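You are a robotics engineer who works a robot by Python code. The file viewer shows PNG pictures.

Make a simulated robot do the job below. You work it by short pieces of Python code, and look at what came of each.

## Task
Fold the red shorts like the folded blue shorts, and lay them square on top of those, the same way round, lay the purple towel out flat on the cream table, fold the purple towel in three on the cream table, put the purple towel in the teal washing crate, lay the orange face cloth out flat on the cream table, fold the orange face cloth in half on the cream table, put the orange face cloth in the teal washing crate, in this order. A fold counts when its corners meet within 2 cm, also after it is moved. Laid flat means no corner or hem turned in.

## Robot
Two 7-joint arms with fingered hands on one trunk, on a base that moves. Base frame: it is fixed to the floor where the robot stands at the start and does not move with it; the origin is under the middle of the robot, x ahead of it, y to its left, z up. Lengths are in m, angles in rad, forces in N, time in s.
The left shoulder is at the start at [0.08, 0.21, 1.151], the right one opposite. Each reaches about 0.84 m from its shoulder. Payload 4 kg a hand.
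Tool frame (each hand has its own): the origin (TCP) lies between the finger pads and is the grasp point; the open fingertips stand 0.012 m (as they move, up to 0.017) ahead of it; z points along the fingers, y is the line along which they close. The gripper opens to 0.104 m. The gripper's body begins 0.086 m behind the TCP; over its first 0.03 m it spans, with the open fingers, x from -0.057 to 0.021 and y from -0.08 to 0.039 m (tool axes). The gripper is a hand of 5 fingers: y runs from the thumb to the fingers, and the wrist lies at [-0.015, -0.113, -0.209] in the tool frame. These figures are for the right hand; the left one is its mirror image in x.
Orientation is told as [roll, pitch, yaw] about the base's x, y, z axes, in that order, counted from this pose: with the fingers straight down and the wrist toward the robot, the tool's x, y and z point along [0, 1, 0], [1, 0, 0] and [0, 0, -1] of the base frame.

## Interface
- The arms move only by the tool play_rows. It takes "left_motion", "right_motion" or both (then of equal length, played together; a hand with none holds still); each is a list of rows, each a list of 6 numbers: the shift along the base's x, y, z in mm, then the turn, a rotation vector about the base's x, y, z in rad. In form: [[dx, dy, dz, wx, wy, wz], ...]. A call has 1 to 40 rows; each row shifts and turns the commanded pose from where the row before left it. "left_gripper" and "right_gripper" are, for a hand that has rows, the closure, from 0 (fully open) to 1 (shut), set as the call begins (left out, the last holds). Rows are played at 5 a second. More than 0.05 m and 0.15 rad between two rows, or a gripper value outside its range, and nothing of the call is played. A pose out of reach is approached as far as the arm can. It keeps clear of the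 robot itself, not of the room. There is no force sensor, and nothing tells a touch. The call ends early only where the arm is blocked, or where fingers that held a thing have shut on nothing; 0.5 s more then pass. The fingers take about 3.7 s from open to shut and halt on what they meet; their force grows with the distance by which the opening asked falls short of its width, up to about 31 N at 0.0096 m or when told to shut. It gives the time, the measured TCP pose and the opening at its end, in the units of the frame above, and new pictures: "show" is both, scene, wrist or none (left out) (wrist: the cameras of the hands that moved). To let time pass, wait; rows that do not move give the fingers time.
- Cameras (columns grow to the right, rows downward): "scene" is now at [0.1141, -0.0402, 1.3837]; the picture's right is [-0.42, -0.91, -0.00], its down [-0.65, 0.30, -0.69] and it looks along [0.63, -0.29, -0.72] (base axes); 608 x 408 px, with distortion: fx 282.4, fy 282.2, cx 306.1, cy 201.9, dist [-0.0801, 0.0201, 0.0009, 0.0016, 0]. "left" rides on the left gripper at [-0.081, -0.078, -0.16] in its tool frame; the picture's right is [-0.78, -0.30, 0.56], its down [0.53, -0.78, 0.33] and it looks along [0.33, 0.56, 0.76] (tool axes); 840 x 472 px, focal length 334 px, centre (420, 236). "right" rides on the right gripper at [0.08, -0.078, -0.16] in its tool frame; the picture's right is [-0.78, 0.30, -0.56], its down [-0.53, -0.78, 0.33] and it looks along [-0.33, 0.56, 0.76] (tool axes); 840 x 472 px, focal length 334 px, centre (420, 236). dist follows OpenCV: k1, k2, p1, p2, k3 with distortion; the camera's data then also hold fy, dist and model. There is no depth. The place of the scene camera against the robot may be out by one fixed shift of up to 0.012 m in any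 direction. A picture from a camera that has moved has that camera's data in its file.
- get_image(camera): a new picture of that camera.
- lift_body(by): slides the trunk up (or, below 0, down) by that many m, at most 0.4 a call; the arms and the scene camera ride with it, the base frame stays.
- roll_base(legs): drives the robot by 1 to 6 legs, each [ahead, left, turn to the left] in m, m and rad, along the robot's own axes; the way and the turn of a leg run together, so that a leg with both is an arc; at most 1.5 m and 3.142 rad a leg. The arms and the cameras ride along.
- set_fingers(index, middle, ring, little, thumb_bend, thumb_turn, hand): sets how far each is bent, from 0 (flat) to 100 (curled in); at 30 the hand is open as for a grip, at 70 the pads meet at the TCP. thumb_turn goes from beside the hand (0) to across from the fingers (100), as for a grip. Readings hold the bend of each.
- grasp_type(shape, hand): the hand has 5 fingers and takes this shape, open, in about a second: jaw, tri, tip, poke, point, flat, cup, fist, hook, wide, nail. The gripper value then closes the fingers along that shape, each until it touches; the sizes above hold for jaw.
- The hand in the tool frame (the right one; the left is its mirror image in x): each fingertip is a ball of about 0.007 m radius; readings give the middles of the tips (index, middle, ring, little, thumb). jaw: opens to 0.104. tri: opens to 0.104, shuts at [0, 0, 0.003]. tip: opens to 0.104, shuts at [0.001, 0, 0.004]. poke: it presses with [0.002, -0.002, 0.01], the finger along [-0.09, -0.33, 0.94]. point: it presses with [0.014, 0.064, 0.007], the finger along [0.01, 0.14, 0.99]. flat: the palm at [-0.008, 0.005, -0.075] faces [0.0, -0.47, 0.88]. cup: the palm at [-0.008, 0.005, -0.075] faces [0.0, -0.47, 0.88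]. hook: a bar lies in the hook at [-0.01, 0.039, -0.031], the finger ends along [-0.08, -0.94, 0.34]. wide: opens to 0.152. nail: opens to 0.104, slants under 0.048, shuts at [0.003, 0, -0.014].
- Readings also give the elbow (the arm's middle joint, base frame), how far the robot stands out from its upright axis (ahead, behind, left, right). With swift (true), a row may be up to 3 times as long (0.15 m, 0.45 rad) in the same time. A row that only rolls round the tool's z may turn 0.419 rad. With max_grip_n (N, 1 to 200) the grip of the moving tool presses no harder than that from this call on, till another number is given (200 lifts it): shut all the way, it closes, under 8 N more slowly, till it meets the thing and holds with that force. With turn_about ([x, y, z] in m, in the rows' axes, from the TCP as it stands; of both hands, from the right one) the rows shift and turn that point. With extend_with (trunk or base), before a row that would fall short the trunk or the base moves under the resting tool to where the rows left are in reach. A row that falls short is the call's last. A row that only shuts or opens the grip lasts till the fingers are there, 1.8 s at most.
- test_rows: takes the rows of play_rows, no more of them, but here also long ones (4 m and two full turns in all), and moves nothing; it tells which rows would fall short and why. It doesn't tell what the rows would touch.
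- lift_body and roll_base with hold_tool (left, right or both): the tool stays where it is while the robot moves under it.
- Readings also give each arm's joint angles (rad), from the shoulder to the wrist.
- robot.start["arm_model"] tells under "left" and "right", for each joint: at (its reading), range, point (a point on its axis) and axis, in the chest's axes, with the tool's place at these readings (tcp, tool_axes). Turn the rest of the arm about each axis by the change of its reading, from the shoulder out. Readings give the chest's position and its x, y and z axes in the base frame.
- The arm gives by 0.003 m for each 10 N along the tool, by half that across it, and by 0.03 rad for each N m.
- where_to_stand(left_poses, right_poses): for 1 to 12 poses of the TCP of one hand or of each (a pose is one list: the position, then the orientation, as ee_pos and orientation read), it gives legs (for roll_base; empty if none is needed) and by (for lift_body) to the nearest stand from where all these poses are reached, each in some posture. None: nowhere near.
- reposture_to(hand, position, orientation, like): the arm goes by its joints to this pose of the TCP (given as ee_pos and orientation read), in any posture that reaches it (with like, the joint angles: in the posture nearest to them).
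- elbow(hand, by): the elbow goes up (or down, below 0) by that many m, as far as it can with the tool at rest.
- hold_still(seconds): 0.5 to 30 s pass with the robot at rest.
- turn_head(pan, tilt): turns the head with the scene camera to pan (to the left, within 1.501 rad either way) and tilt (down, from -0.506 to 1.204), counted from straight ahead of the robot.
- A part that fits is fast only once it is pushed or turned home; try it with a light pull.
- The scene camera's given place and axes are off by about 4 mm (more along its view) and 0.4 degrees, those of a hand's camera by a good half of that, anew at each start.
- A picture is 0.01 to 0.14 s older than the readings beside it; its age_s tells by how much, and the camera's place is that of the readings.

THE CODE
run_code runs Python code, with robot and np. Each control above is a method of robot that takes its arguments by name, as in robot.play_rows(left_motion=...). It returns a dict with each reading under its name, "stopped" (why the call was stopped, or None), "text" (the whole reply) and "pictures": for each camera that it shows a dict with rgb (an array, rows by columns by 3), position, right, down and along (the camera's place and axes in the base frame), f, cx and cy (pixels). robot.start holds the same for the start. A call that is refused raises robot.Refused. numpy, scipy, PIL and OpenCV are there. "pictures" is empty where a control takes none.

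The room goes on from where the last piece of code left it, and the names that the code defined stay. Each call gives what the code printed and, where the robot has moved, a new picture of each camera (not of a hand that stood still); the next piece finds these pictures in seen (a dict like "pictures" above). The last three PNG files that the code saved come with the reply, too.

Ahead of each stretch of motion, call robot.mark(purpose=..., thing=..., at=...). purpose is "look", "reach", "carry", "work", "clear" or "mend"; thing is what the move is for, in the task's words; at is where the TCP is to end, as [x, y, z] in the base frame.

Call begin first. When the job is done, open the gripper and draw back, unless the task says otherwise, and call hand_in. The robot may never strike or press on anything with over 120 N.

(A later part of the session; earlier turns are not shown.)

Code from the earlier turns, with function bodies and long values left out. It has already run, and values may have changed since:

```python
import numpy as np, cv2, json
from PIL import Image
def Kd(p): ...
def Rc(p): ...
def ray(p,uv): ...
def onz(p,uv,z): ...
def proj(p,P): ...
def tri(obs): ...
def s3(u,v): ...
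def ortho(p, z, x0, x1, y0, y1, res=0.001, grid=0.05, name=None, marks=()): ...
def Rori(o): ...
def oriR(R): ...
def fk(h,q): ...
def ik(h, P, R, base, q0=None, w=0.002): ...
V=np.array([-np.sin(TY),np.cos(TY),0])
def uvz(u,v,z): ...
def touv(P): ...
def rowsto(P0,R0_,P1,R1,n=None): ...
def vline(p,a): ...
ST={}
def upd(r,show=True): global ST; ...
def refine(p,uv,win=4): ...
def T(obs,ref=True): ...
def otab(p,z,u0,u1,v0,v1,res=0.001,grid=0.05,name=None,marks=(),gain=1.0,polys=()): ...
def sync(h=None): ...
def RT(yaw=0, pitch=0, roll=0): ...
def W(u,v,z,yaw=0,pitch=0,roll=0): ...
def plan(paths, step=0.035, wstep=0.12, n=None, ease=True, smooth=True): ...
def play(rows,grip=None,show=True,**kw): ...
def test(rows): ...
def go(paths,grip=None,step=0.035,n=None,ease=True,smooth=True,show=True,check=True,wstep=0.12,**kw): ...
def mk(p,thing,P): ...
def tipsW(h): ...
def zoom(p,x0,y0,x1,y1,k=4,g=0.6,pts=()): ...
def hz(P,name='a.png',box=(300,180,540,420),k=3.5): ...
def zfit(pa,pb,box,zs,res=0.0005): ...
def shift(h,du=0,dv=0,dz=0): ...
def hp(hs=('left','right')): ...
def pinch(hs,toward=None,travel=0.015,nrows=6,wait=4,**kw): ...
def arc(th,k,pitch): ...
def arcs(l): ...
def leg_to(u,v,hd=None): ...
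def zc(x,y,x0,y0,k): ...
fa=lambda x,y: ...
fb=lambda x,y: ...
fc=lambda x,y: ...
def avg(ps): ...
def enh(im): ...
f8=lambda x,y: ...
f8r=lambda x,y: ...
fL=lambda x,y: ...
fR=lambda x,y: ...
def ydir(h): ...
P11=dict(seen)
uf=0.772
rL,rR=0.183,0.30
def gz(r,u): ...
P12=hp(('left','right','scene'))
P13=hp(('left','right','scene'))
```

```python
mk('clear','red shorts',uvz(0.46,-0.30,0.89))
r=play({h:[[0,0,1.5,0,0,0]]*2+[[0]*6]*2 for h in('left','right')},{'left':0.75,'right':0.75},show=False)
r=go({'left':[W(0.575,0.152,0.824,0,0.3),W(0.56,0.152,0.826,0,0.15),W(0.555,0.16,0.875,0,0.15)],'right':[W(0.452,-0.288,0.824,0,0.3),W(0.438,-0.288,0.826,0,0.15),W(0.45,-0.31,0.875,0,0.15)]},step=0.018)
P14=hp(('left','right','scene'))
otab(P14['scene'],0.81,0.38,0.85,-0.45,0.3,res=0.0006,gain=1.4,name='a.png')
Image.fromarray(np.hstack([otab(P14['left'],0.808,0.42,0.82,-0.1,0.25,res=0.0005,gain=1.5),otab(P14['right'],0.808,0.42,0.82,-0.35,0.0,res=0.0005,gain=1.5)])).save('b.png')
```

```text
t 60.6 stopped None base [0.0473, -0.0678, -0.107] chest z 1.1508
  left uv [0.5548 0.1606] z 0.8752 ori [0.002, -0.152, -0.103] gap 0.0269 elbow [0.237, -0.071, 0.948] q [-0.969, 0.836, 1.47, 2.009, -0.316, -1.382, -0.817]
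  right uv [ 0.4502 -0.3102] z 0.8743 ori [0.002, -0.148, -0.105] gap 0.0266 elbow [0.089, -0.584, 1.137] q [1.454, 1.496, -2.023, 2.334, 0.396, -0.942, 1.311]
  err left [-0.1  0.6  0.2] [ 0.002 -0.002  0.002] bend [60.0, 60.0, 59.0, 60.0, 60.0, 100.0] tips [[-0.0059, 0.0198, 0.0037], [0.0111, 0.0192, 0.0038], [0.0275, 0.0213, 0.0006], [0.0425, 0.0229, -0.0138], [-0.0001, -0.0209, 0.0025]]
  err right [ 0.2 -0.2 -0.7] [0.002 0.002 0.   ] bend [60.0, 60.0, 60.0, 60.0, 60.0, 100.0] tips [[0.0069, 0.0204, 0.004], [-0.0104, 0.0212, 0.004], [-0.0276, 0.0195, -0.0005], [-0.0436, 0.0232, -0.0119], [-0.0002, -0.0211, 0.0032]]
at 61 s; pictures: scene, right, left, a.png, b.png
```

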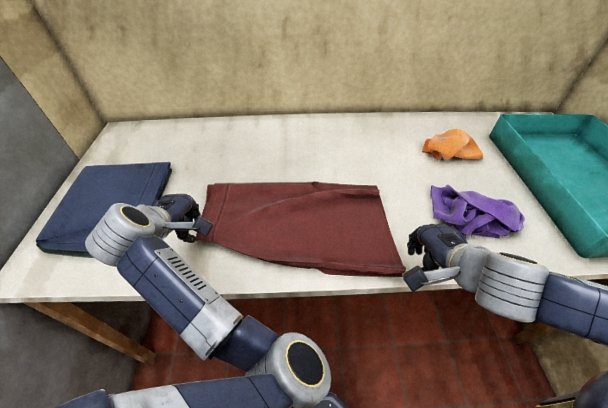

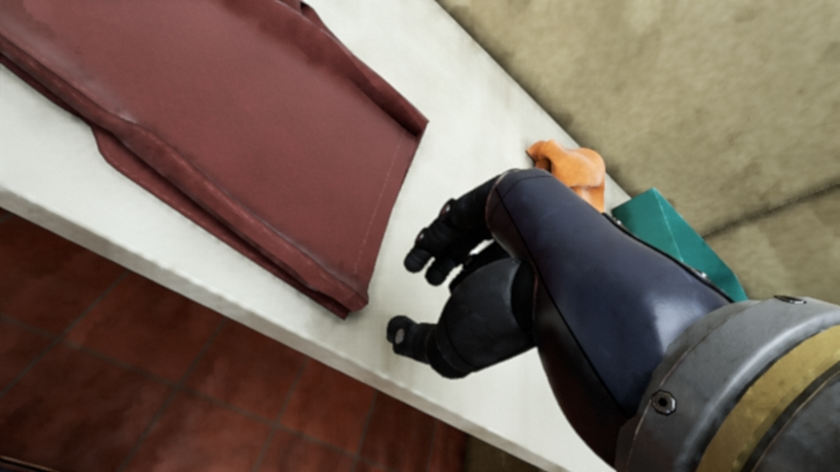

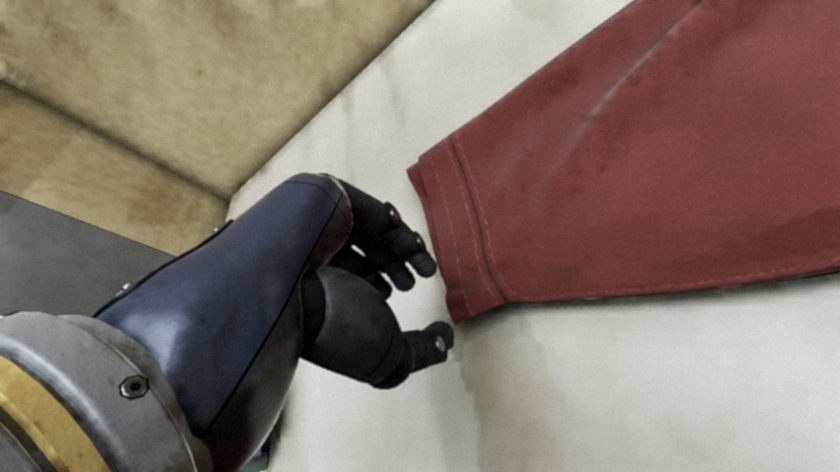

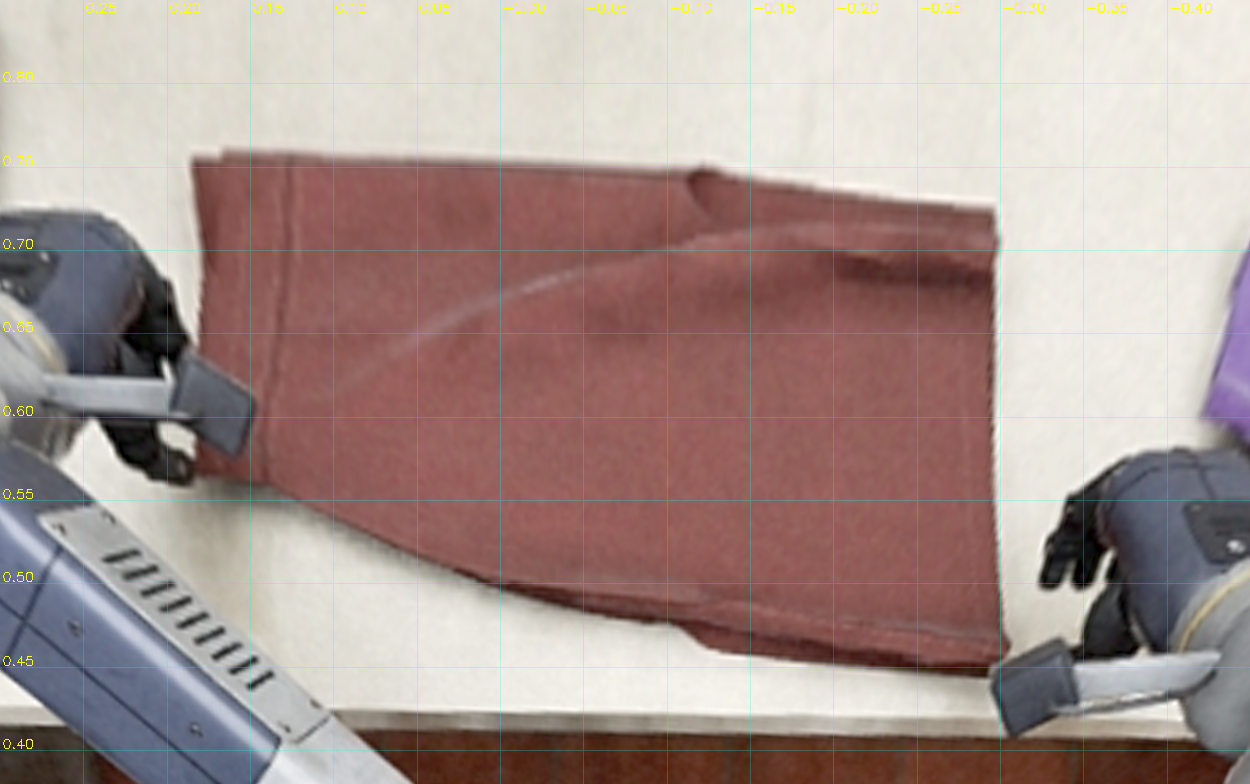

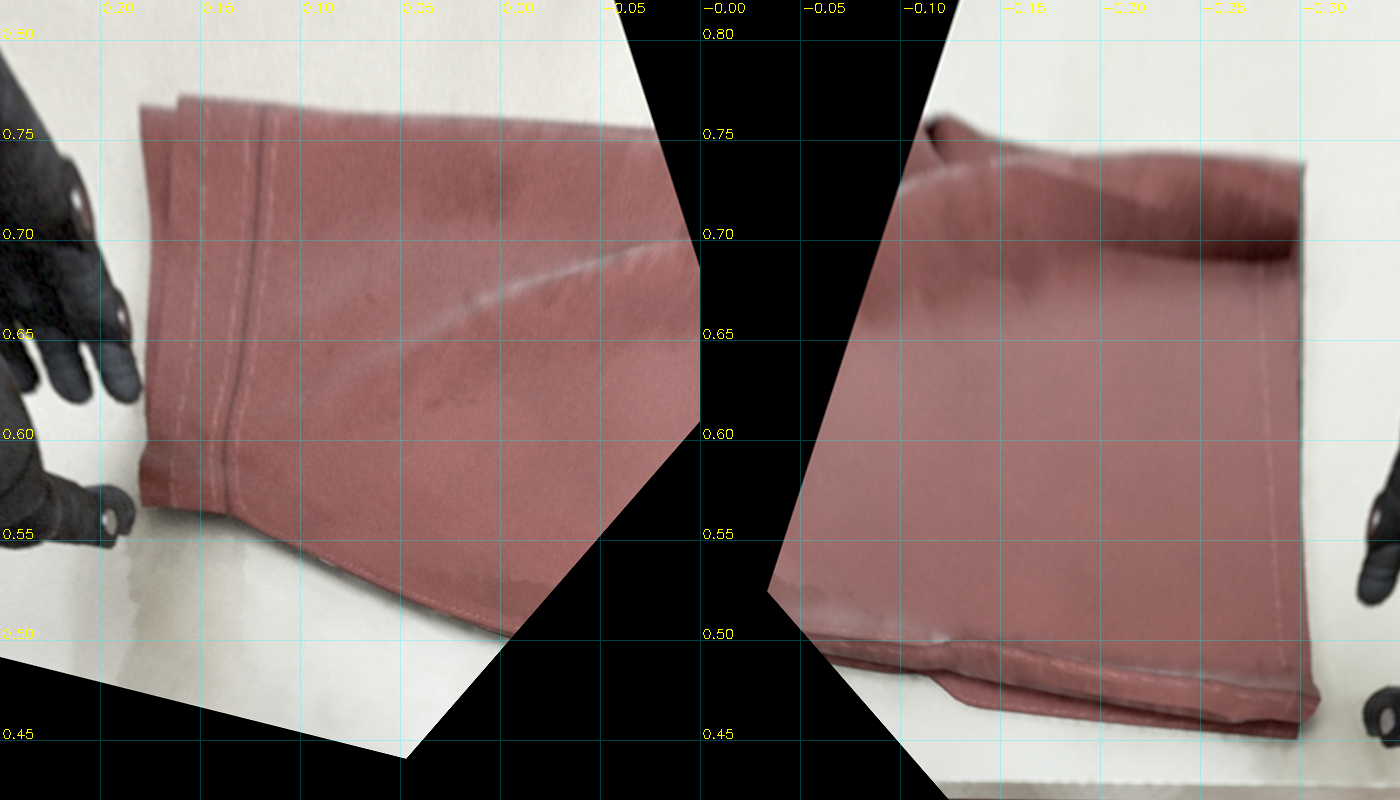

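```python
mk('mend','red shorts',uvz(0.72,-0.37,0.87))
r=go({'right':[W(0.56,-0.36,0.90,0.6,0.1,0.15),W(0.72,-0.37,0.875,1.3,0.1,0.4)]},step=0.04)
P15={'right':avg([hp(('right',))['right'] for _ in range(3)])}
Image.fromarray(zoom(P15['right'],0,60,480,420,k=3,g=0.6)).save('a.png')
```

```text
NOT PLAYED: right hand would fall short: row 12, 13 (row 12: joint 4 at its end (1 is at the shoulder); short by 0.011 m and 0.052 rad; no clear posture reaches the last pose from here; it does with the base 0.1 m ahead and 0.0 to the left; it does with the tool turned by [-0.192, -0.436, -0.209] rad about the base axes; with extend_with the robot looks for a place from which the rows are in reach)
at 61 s; pictures: scene, a.png
```

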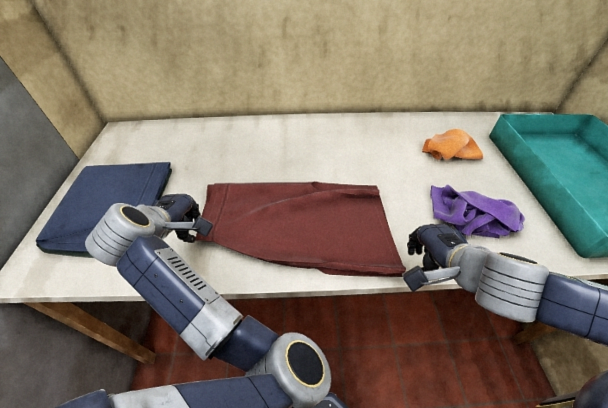

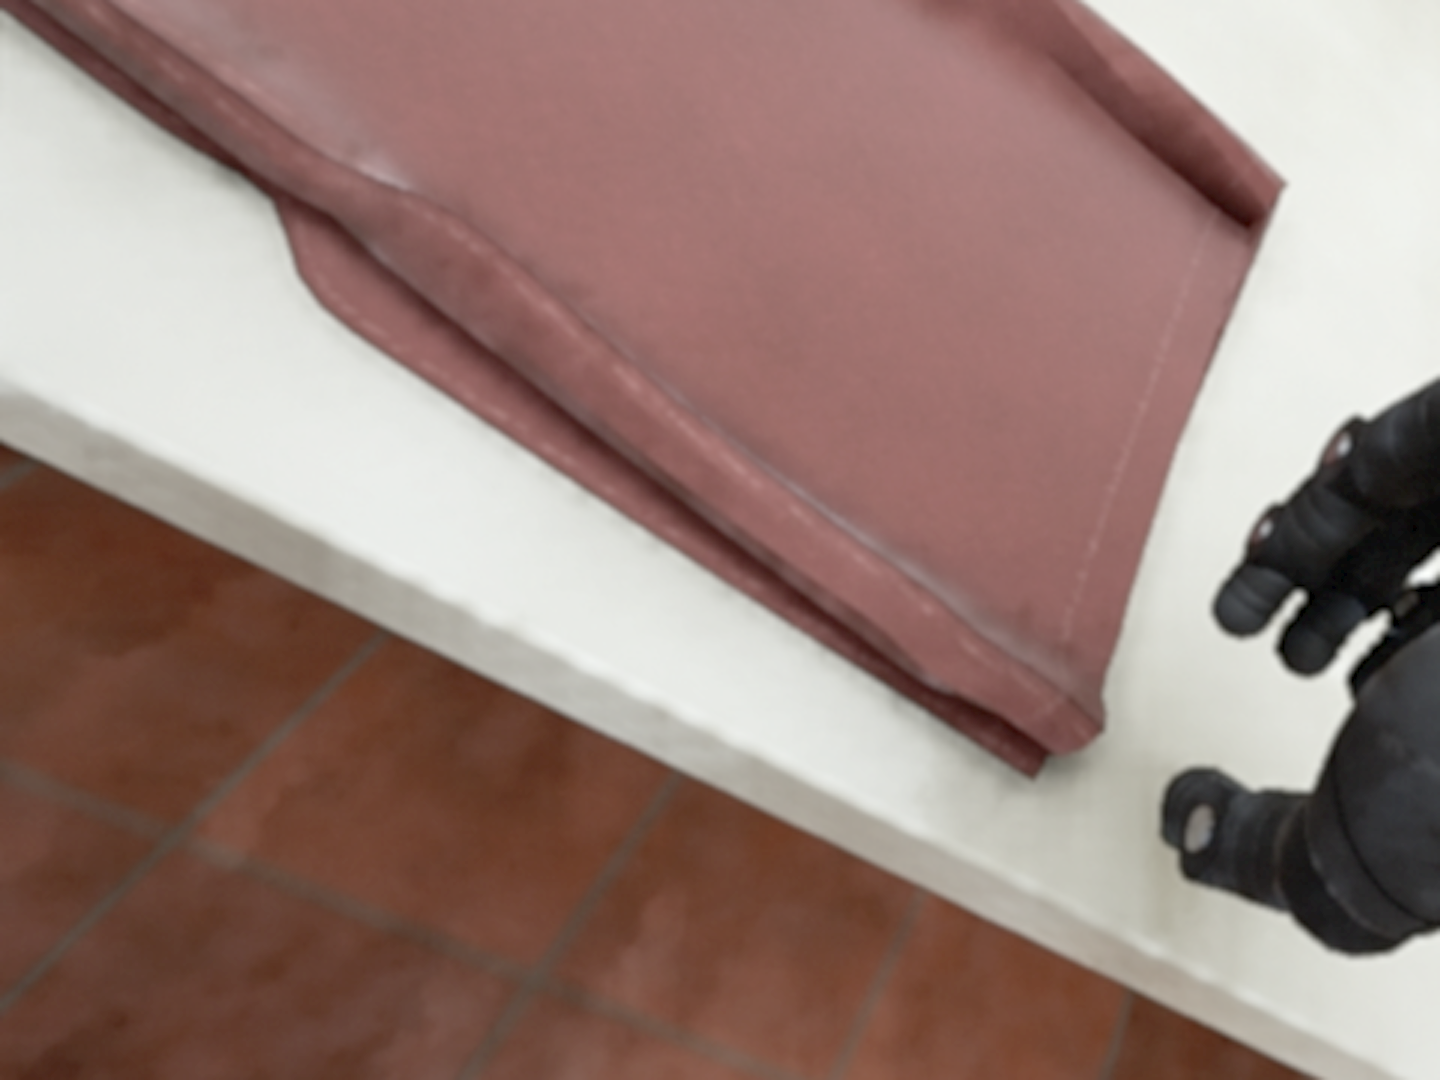

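```python
r=go({'right':[W(0.55,-0.36,0.895,0.5,0.15,0.15),W(0.69,-0.375,0.872,1.05,0.25,0.4)]},step=0.04)
P15={'right':avg([hp(('right',))['right'] for _ in range(3)])}
print(touv(P15['right']['position']),P15['right']['position'][2])
Image.fromarray(zoom(P15['right'],0,60,480,420,k=3,g=0.6)).save('a.png')
```

```text
t 64.1 stopped None base [0.0473, -0.0678, -0.107] chest z 1.1507
  left uv [0.5551 0.1604] z 0.8749 ori [0.0, -0.154, -0.105] gap 0.0269 elbow [0.237, -0.071, 0.948] q [-0.97, 0.836, 1.473, 2.012, -0.314, -1.382, -0.819]
  right uv [ 0.6904 -0.3748] z 0.8705 ori [-0.005, -0.471, 0.901] gap 0.0266 elbow [0.247, -0.519, 1.029] q [0.848, 1.176, -1.201, 0.651, 2.171, -1.236, -1.531]
  err right [ 0.4  0.2 -1.5] [ 0.002 -0.002  0.006] bend [60.0, 60.0, 60.0, 60.0, 60.0, 100.0] tips [[0.0069, 0.0204, 0.004], [-0.0104, 0.0212, 0.004], [-0.0276, 0.0195, -0.0005], [-0.0436, 0.0232, -0.0119], [-0.0002, -0.0211, 0.0032]]
[ 0.5459 -0.4517] 0.9773
at 64 s; pictures: scene, right, a.png
```

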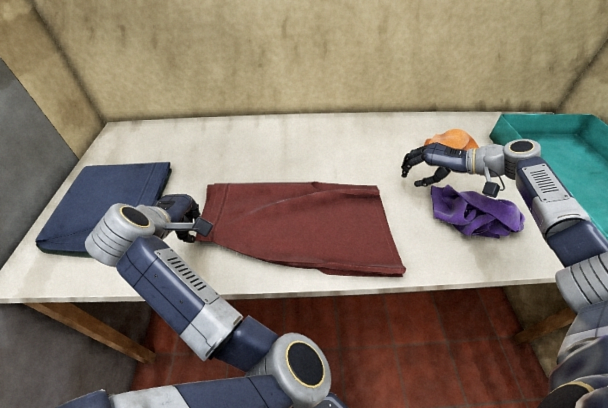

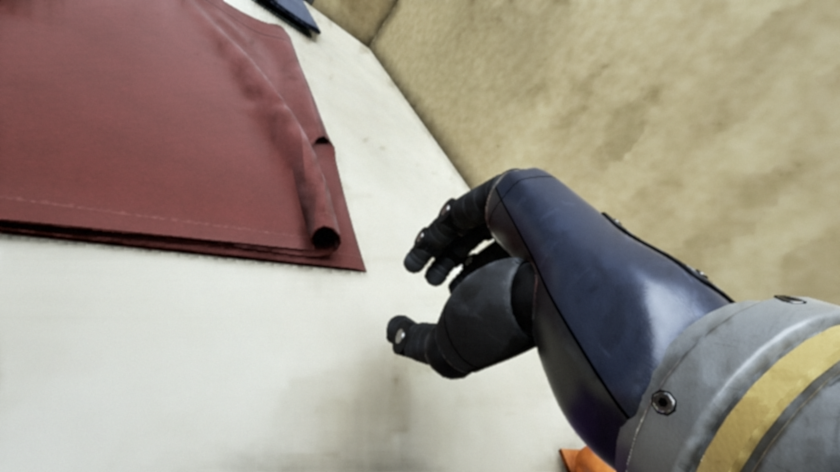

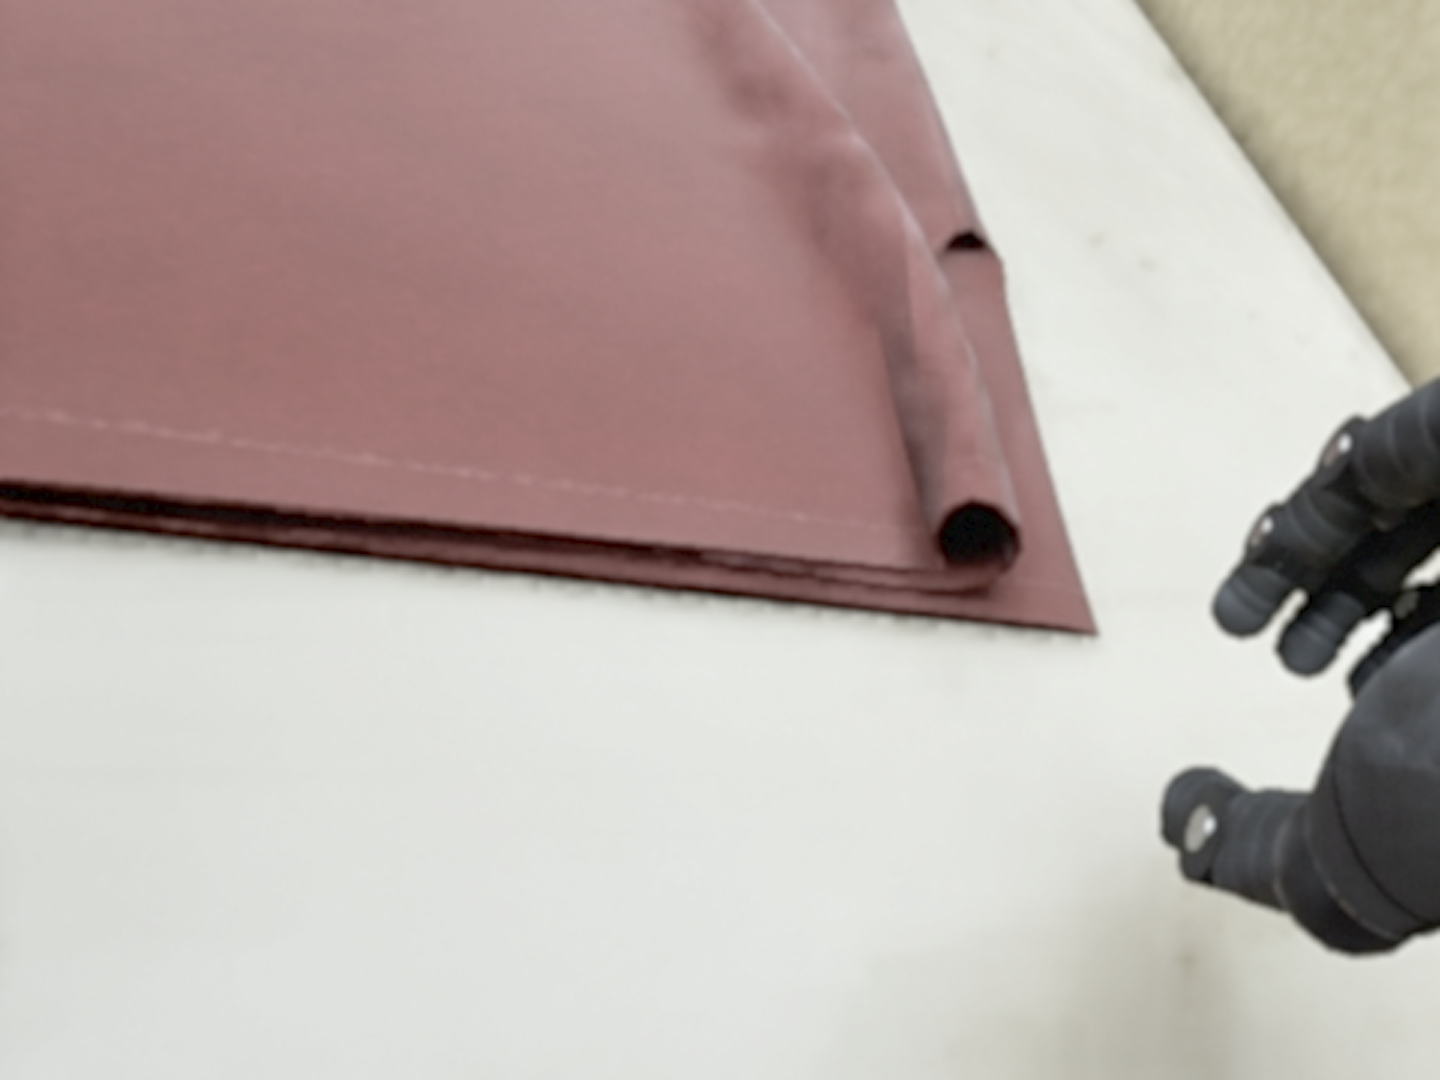

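```python
p=P15['right']
Image.fromarray(zoom(p,270,205,380,285,k=13,g=0.5)).save('a.png')
for a in[(1097,634),(975,503),(938,540),(1021,540),(1000,580),(900,570),(900,592),(900,617)]:
    uv=zc(*a,0,60,3);o,d=ray(p,uv)
    # intersect with hem plane v=-0.30
    t=(-0.299-np.dot(o,V))/np.dot(d,V);X=o+t*d;print(a,touv(X),X[2].round(4))
```

```text
(1097, 634) [ 0.7366 -0.299 ] 0.8007
(975, 503) [ 0.671 -0.299] 0.8415
(938, 540) [ 0.6691 -0.299 ] 0.8278
(1021, 540) [ 0.6893 -0.299 ] 0.8327
(1000, 580) [ 0.6926 -0.299 ] 0.8175
(900, 570) [ 0.6657 -0.299 ] 0.8159
(900, 592) [ 0.6697 -0.299 ] 0.8082
(900, 617) [ 0.6745 -0.299 ] 0.799
at 64 s; pictures: a.png
```

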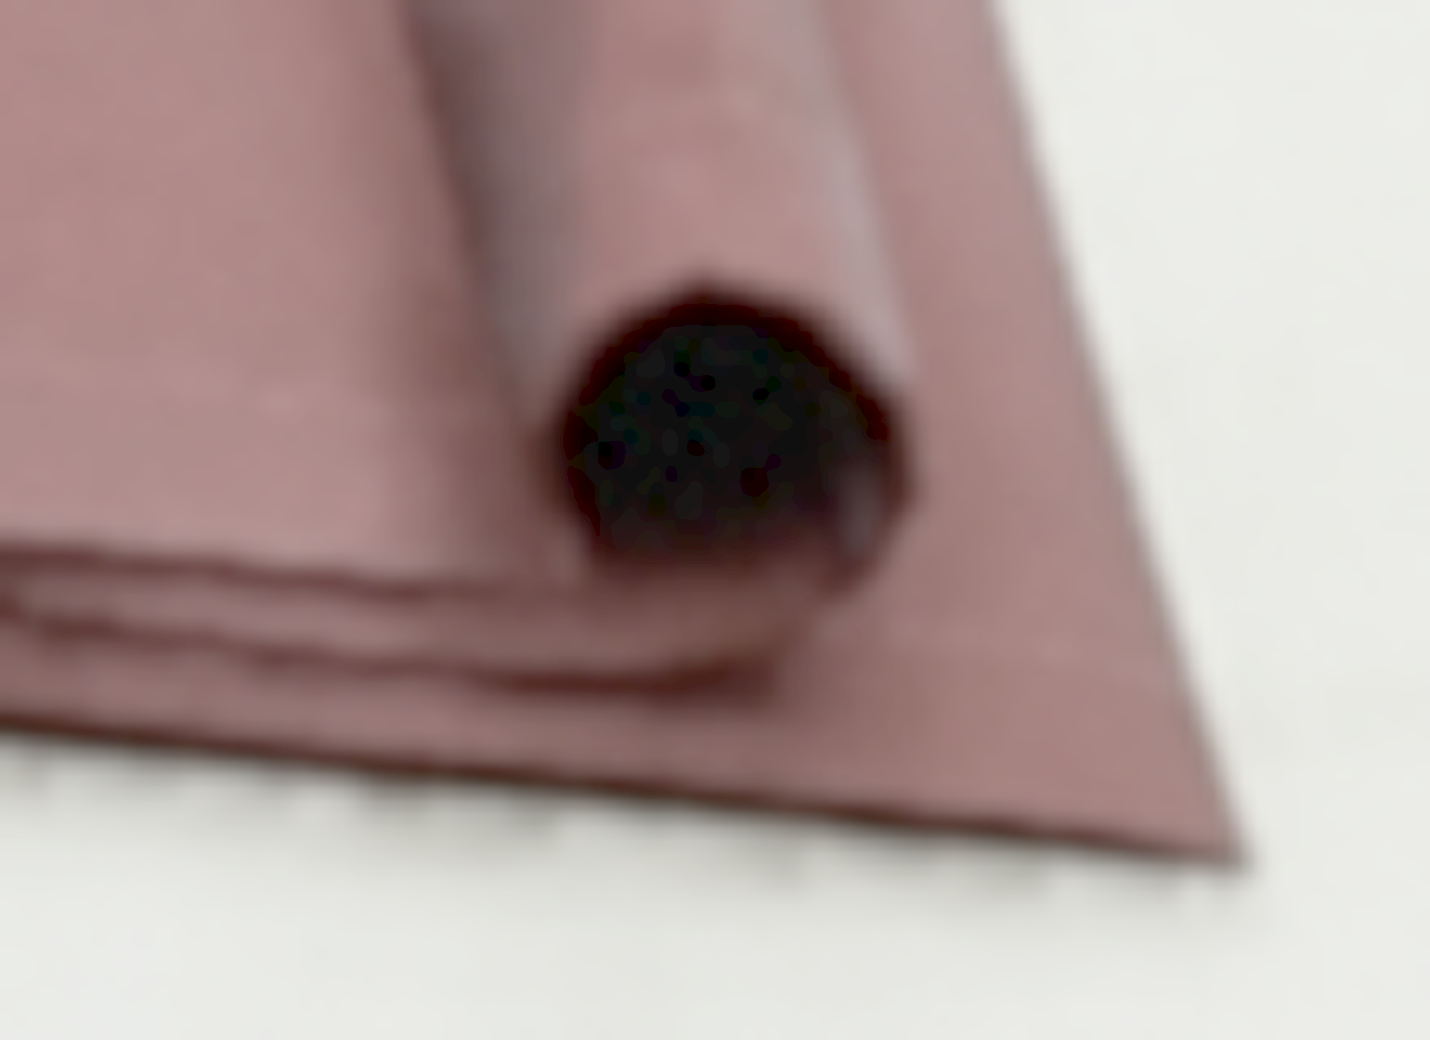

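```python
mk('mend','red shorts',uvz(0.755,-0.268,0.822))
r=go({'right':[W(0.645,-0.32,0.875,0.5,0.3,0.15),W(0.635,-0.268,0.85,0,0.3),W(0.645,-0.268,0.829,0,0.3)]},grip={'right':0.9},step=0.03,show=False)
r=go({'right':[W(0.69,-0.268,0.826,0,0.3),W(0.72,-0.268,0.8215,0,0.3),W(0.755,-0.268,0.82,0,0.3),W(0.765,-0.275,0.85,0,0.3)]},step=0.012)
P16=hp(('right','scene'))
otab(P16['scene'],0.81,0.38,0.85,-0.45,0.3,res=0.0006,gain=1.4,name='a.png');
```

```text
t 69.9 stopped None base [0.0473, -0.0679, -0.107] chest z 1.151
  left uv [0.5556 0.1605] z 0.8747 ori [0.0, -0.154, -0.105] gap 0.0269 elbow [0.237, -0.071, 0.948] q [-0.97, 0.836, 1.473, 2.009, -0.314, -1.381, -0.817]
  right uv [ 0.7656 -0.2753] z 0.8494 ori [-0.003, -0.3, -0.105] gap 0.0105 elbow [0.289, -0.482, 1.021] q [0.639, 1.131, -1.421, 1.169, 0.489, -0.747, 0.792]
  err right [ 0.5 -0.3 -0.6] [-0.003  0.    -0.001] bend [66.0, 66.0, 66.0, 66.0, 66.0, 100.0] tips [[0.0065, 0.0122, 0.0039], [-0.0109, 0.0118, 0.0042], [-0.0288, 0.0125, 0.0005], [-0.0426, 0.0148, -0.0119], [0.0002, -0.0134, 0.003]]
at 70 s; pictures: scene, right, a.png
```

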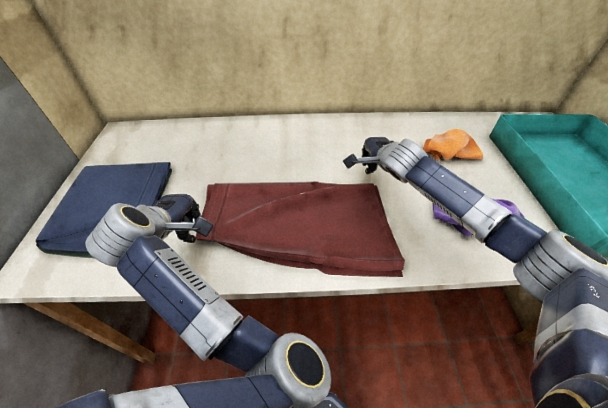

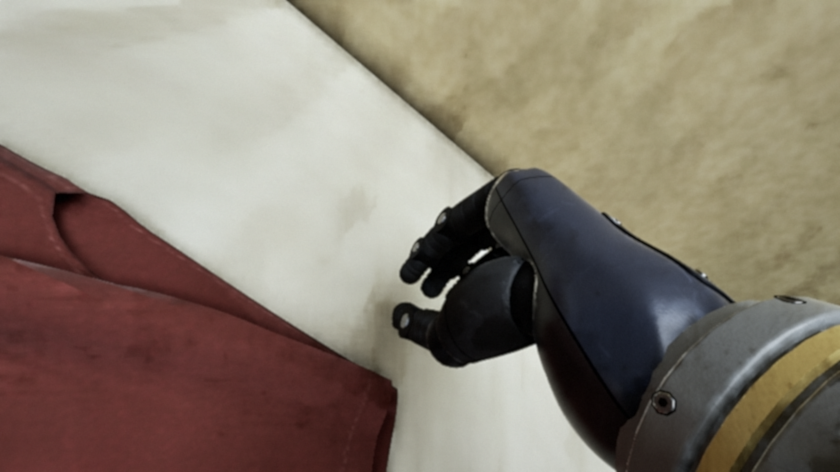

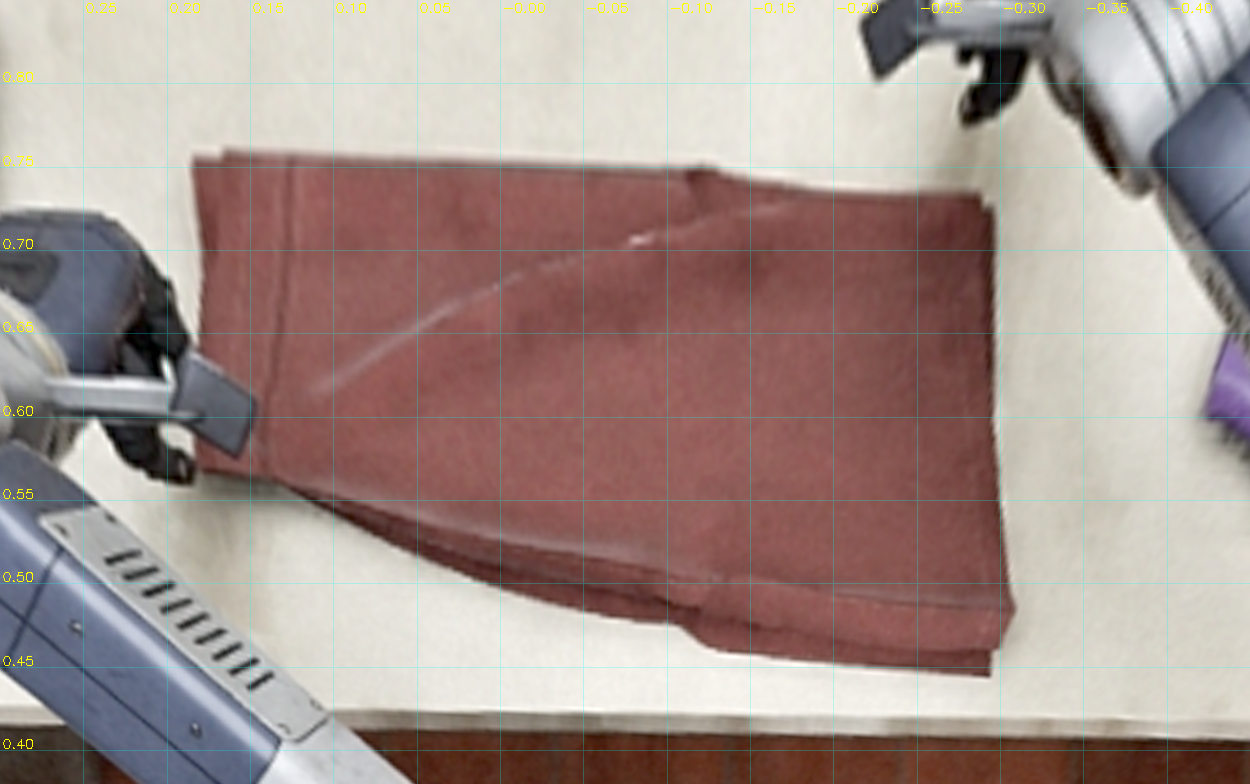

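```python
p=avg([hp(('right',))['right'] for _ in range(3)])
Image.fromarray(zoom(p,0,130,440,472,k=3.5,g=0.55)).save('a.png')
otab(p,0.808,0.62,0.8,-0.34,-0.05,res=0.0002,gain=1.7,name='b.png');
```

```text
at 70 s; pictures: a.png, b.png
```

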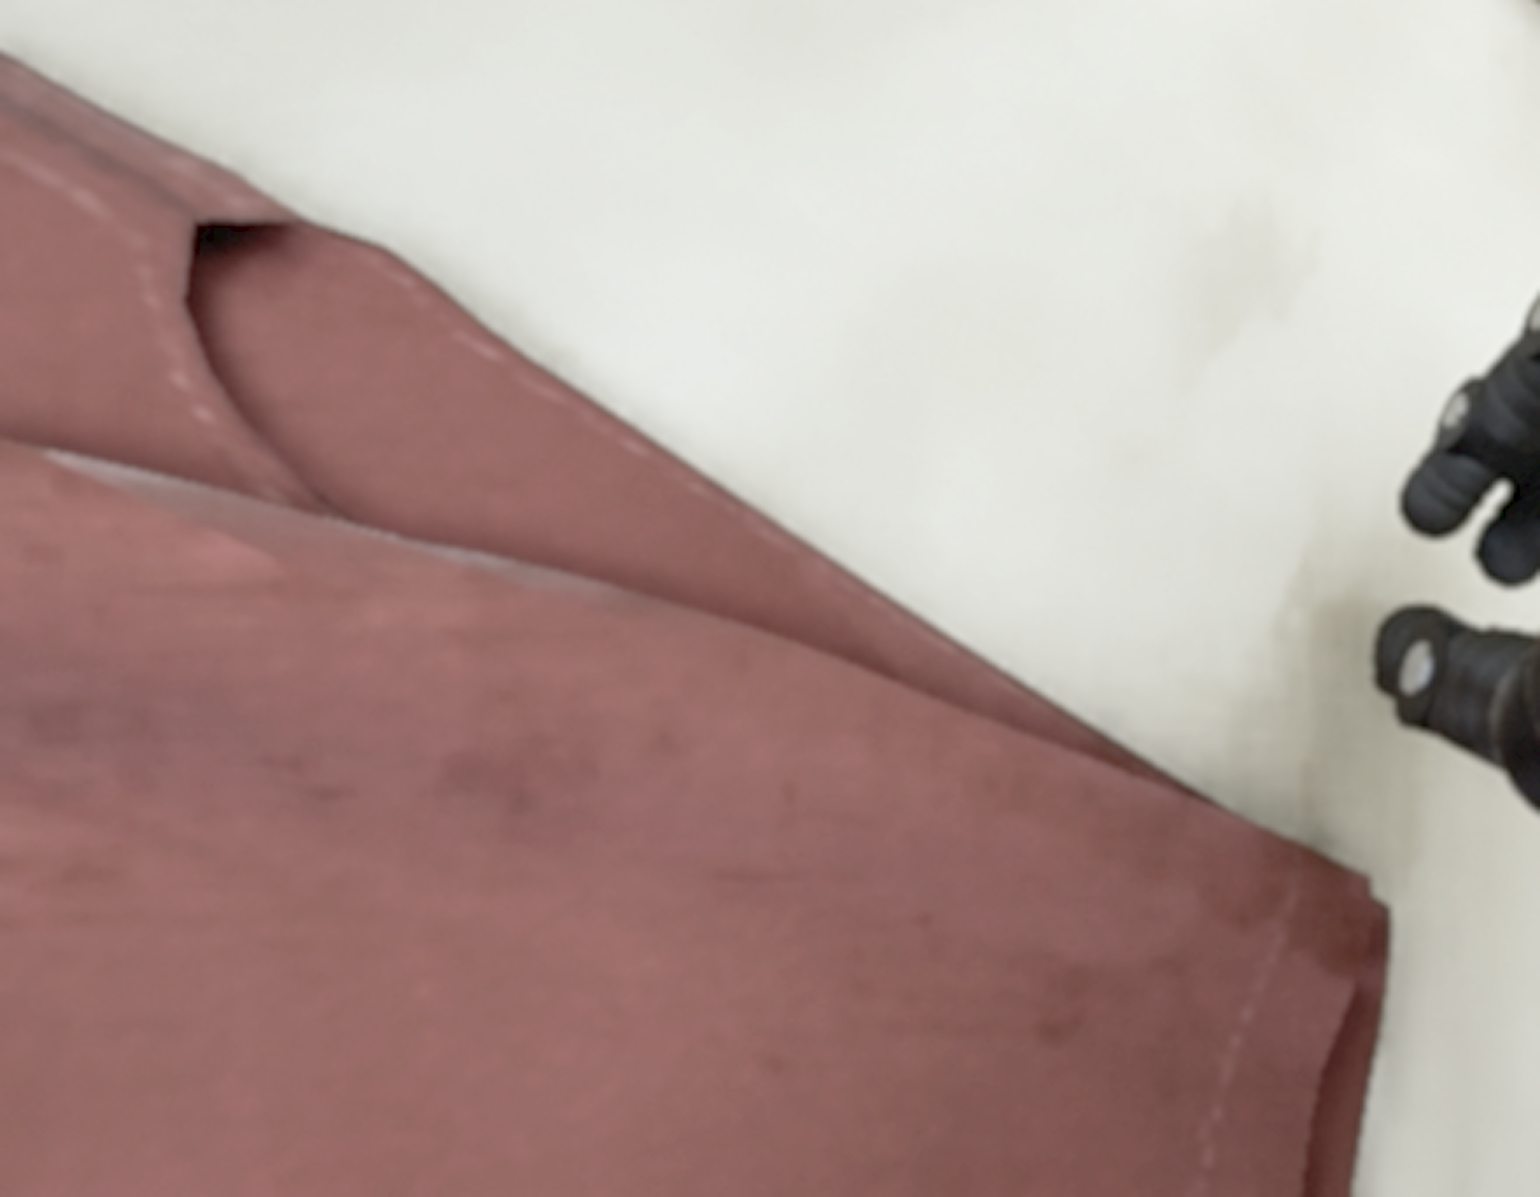

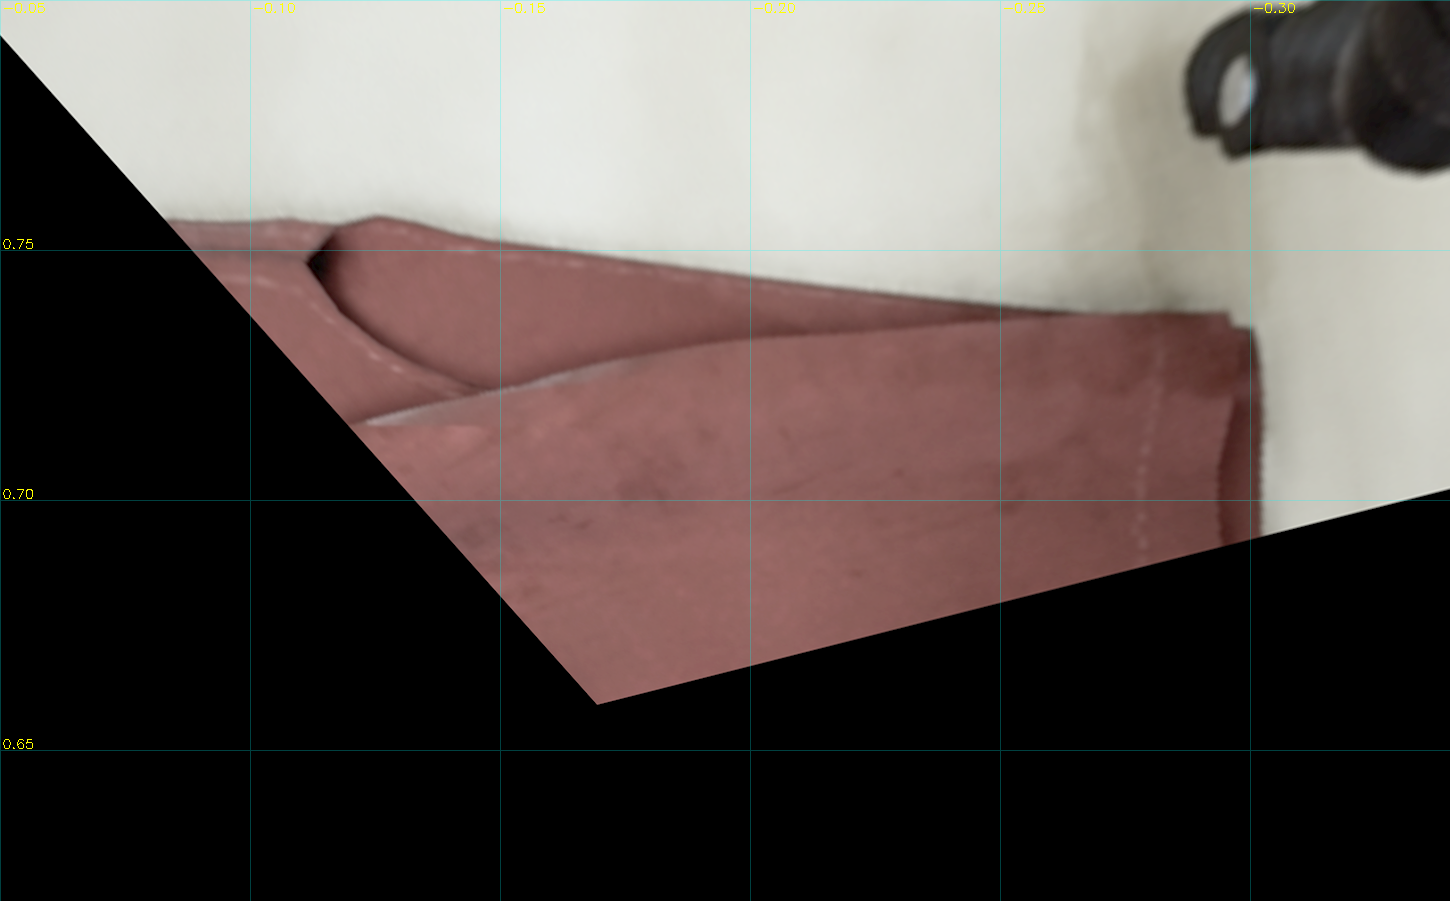

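```python
def basenow():
    x,y,h=ST['robot x, y, heading'];return (x,y,h,ST['chest position'][2])
for P,Rm in [W(0.515,-0.03,0.90,-0.25,0.05),W(0.515,-0.03,0.82,-0.25,0.05),W(0.48,-0.03,0.82,-0.25,0.3)]:
    for q0 in([0.7,1.0,-1.2,1.8,0.5,-1.2,0.5],[0.9,1.2,-1.5,1.8,0.5,-1.2,0.5],[0.3,0.8,-0.7,1.8,0.5,-1.2,0.5]):
        q,e,el=ik('left',P,Rm,basenow(),q0);print(q,e,touv(el),el[2])
print(test(plan({'left':[W(0.515,-0.03,0.87,-0.25,0.05),W(0.515,-0.03,0.82,-0.25,0.05),W(0.48,-0.03,0.82,-0.25,0.3)],'right':[W(0.49,-0.28,0.87,0,0.05),W(0.49,-0.28,0.82,0,0.05),W(0.44,-0.28,0.82,0,0.3)]})))
```

```text
[ 0.46  0.91 -1.28  1.95  0.42 -1.61  0.86] 0.0 [0.3336 0.2694] 0.962
[ 0.5   1.06 -1.41  1.95  0.53 -1.54  1.  ] 0.0 [0.3514 0.2914] 1.002
[ 0.29  0.65 -0.97  1.95  0.21 -1.7   0.59] 0.0 [0.2952 0.2141] 0.906
[ 0.58  0.7  -1.45  1.87  0.22 -1.4   0.81] 0.0 [0.2832 0.2702] 0.92
[ 0.59  0.85 -1.57  1.87  0.3  -1.36  0.96] 0.0 [0.3102 0.2911] 0.953
[ 0.35  0.37 -0.99  1.87  0.01 -1.44  0.46] 0.0 [0.2214 0.1983] 0.868
[ 0.82  0.63 -1.88  2.04 -0.22 -1.32  1.02] 0.0001 [0.2435 0.2941] 0.912
[ 0.79  0.68 -1.9   2.04 -0.2  -1.34  1.08] 0.0001 [0.257  0.2996] 0.922
[ 0.14 -0.09 -0.74  2.04 -0.41 -1.09  0.31] 0.0001 [0.0901 0.1563] 0.853
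every row is in reach
at 70 s; pictures: scene
```

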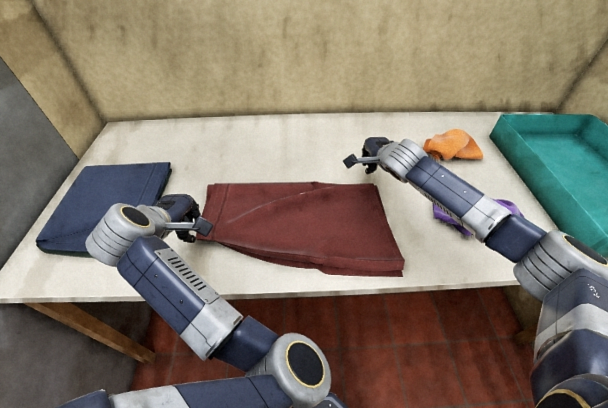

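```python
mk('mend','red shorts',uvz(0.488,-0.28,0.82))
r=go({'left':[W(0.55,0.15,0.90,0,0.12),W(0.545,0.14,0.925,-0.05,0.1)],'right':[W(0.63,-0.28,0.885,0,0.2),W(0.488,-0.282,0.86,0,0.05)]},grip={'left':0.68,'right':0.68},step=0.04,show=False)
def repo(h,w,like):
    r=robot.reposture_to(hand=h,position=[float(x) for x in w[0]],orientation=[float(x) for x in oriR(w[1])],like=[float(x) for x in like]);upd(r);sync(h);return r
r=repo('left',W(0.515,-0.025,0.915,-0.25,0.05),[0.46,0.95,-1.3,1.97,0.45,-1.62,0.88])
r=go({'left':[W(0.515,-0.025,0.86,-0.25,0.05)]},step=0.03)
P17=hp(('left','right','scene'))
Image.fromarray(np.hstack([otab(P17['left'],0.812,0.42,0.67,-0.2,0.1,res=0.0004,gain=1.5),otab(P17['right'],0.812,0.42,0.67,-0.35,-0.05,res=0.0004,gain=1.5)])).save('b.png')
```

```text
t 76.9 stopped None base [0.0473, -0.0678, -0.107] chest z 1.1515
  left uv [ 0.5152 -0.0248] z 0.9149 ori [0.01, -0.049, -0.354] gap 0.0336 elbow [0.363, 0.232, 0.964] q [0.463, 0.916, -1.232, 1.99, 0.443, -1.658, 0.836]
  right uv [ 0.4882 -0.2819] z 0.8591 ori [0.003, -0.054, -0.107] gap 0.0336 elbow [0.124, -0.546, 1.005] q [1.312, 1.047, -1.738, 2.168, 0.511, -1.269, 0.894]
t 77.9 stopped None base [0.0473, -0.0679, -0.107] chest z 1.1514
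  left uv [ 0.515  -0.0251] z 0.8601 ori [0.01, -0.049, -0.354] gap 0.0336 elbow [0.332, 0.242, 0.938] q [0.553, 0.791, -1.384, 1.948, 0.312, -1.511, 0.826]
  right uv [ 0.4882 -0.2818] z 0.8592 ori [0.003, -0.054, -0.107] gap 0.0336 elbow [0.124, -0.546, 1.005] q [1.312, 1.049, -1.738, 2.166, 0.513, -1.269, 0.894]
  err left [-0.  -0.1  0.1] [-0.002  0.     0.001] bend [57.0, 57.0, 57.0, 58.0, 58.0, 100.0] tips [[-0.0055, 0.0239, 0.0047], [0.0111, 0.0236, 0.0044], [0.0279, 0.025, 0.001], [0.0428, 0.0265, -0.0134], [-0.0003, -0.0257, 0.0029]]
at 78 s; pictures: scene, right, left, b.png
```

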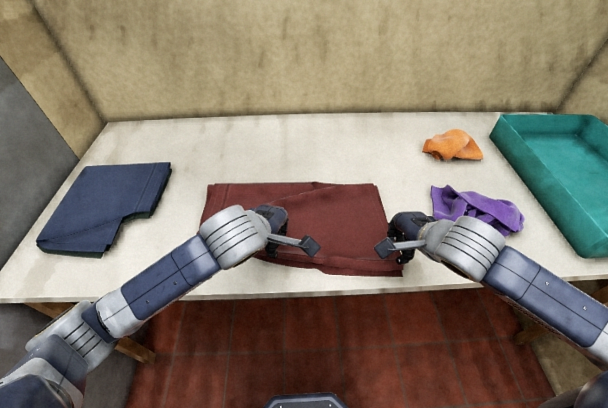

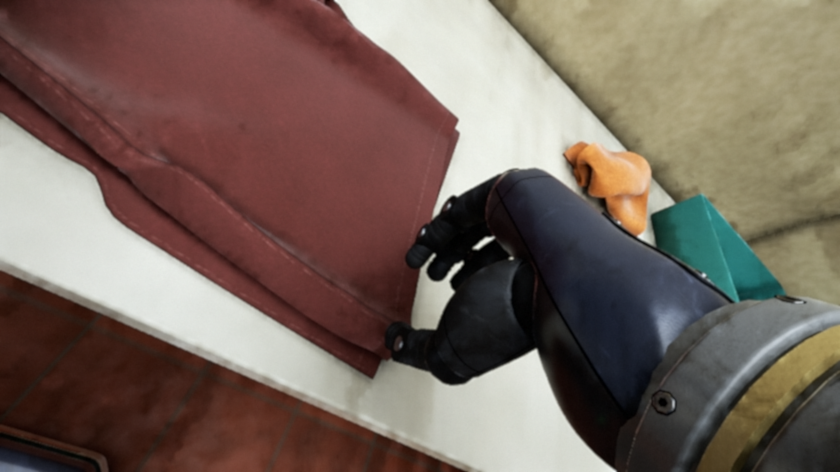

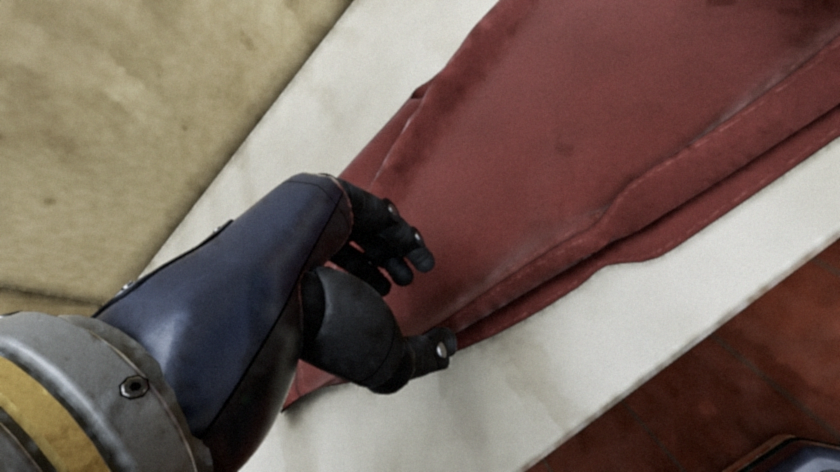

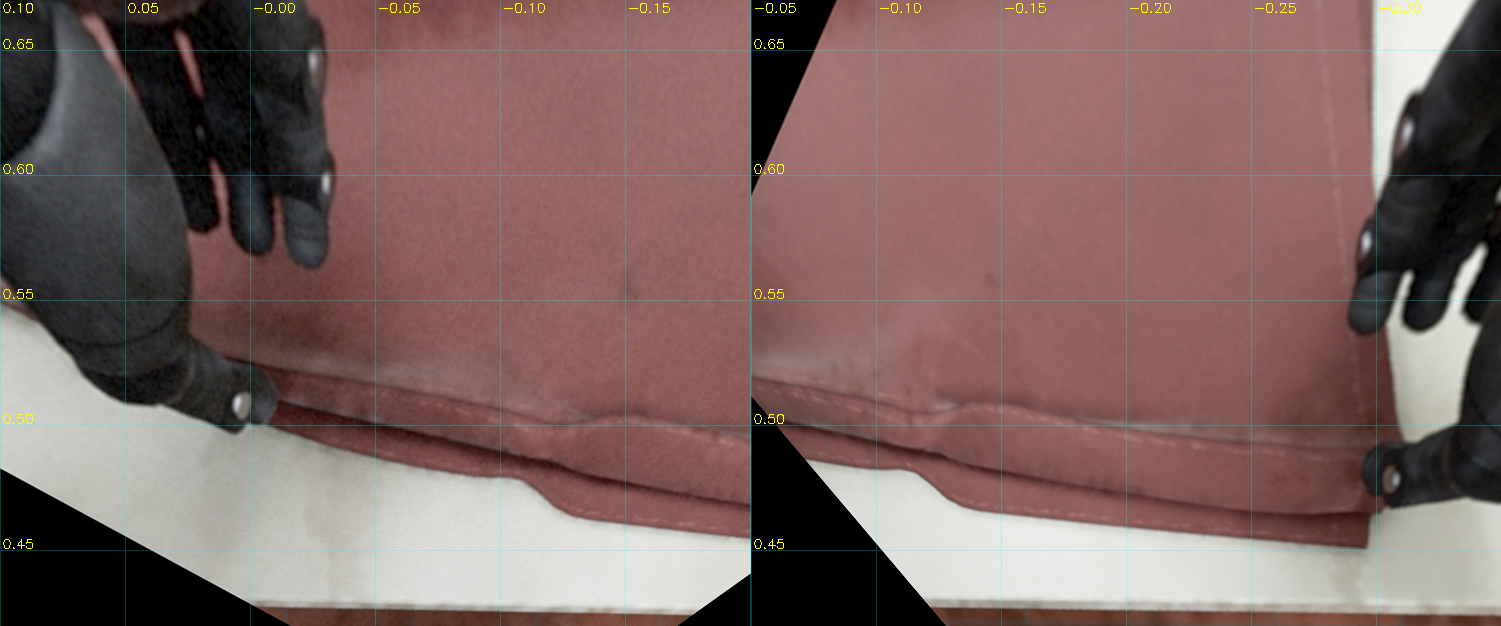

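```python
r=go({'left':[W(0.517,-0.025,0.83,-0.25,0.03),W(0.517,-0.025,0.8195,-0.25,0.03)],'right':[W(0.492,-0.283,0.83,0,0.03),W(0.492,-0.283,0.8155,0,0.03)]},grip={'right':0.75},n=6)
Pa=hp(('right',))
r=pinch(('right',),None,nrows=3,wait=4)
Pb=hp(('right',))
Image.fromarray(np.hstack([zoom(Pa['right'],280,190,520,420,k=3.3),zoom(Pb['right'],280,190,520,420,k=3.3)])).save('a.png')
```

```text
t 79.6 stopped None base [0.0473, -0.0679, -0.107] chest z 1.1515
  left uv [ 0.5165 -0.0254] z 0.8191 ori [0.009, -0.03, -0.354] gap 0.0336 elbow [0.311, 0.243, 0.923] q [0.602, 0.712, -1.459, 1.874, 0.25, -1.407, 0.803]
  right uv [ 0.4927 -0.2831] z 0.816 ori [0.0, -0.03, -0.105] gap 0.0248 elbow [0.118, -0.537, 0.989] q [1.332, 0.981, -1.841, 2.07, 0.429, -1.178, 0.878]
  err left [-0.5 -0.4 -0.4] [ 0.001 -0.001  0.001] bend [57.0, 57.0, 57.0, 58.0, 58.0, 100.0] tips [[-0.0055, 0.0239, 0.0047], [0.0111, 0.0236, 0.0044], [0.0279, 0.025, 0.001], [0.0428, 0.0265, -0.0134], [-0.0003, -0.0257, 0.0029]]
  err right [ 0.7 -0.2  0.5] [-0. -0. -0.] bend [60.0, 60.0, 60.0, 60.0, 61.0, 100.0] tips [[0.0066, 0.0202, 0.0038], [-0.0112, 0.0194, 0.0034], [-0.0278, 0.0212, 0.0009], [-0.0418, 0.0233, -0.012], [-0.001, -0.0197, 0.0032]]
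t 82.9 stopped None base [0.0473, -0.0678, -0.107] chest z 1.1514
  left uv [ 0.5166 -0.0252] z 0.8193 ori [0.009, -0.03, -0.354] gap 0.0336 elbow [0.312, 0.243, 0.923] q [0.602, 0.712, -1.457, 1.874, 0.25, -1.408, 0.803]
  right uv [ 0.493  -0.2827] z 0.8168 ori [0.002, -0.031, -0.105] gap 0.0 elbow [0.118, -0.537, 0.989] q [1.332, 0.981, -1.84, 2.072, 0.429, -1.178, 0.876]
  err right [1.1 0.2 1.3] [ 0.002 -0.001  0.   ] bend [69.0, 71.0, 72.0, 72.0, 69.0, 100.0] tips [[0.0067, 0.0038, 0.004], [-0.0117, 0.0045, 0.0043], [-0.0278, -0.0014, 0.0002], [-0.0421, 0.0008, -0.0119], [-0.0005, -0.0083, 0.003]]
at 83 s; pictures: scene, right, left, a.png
```

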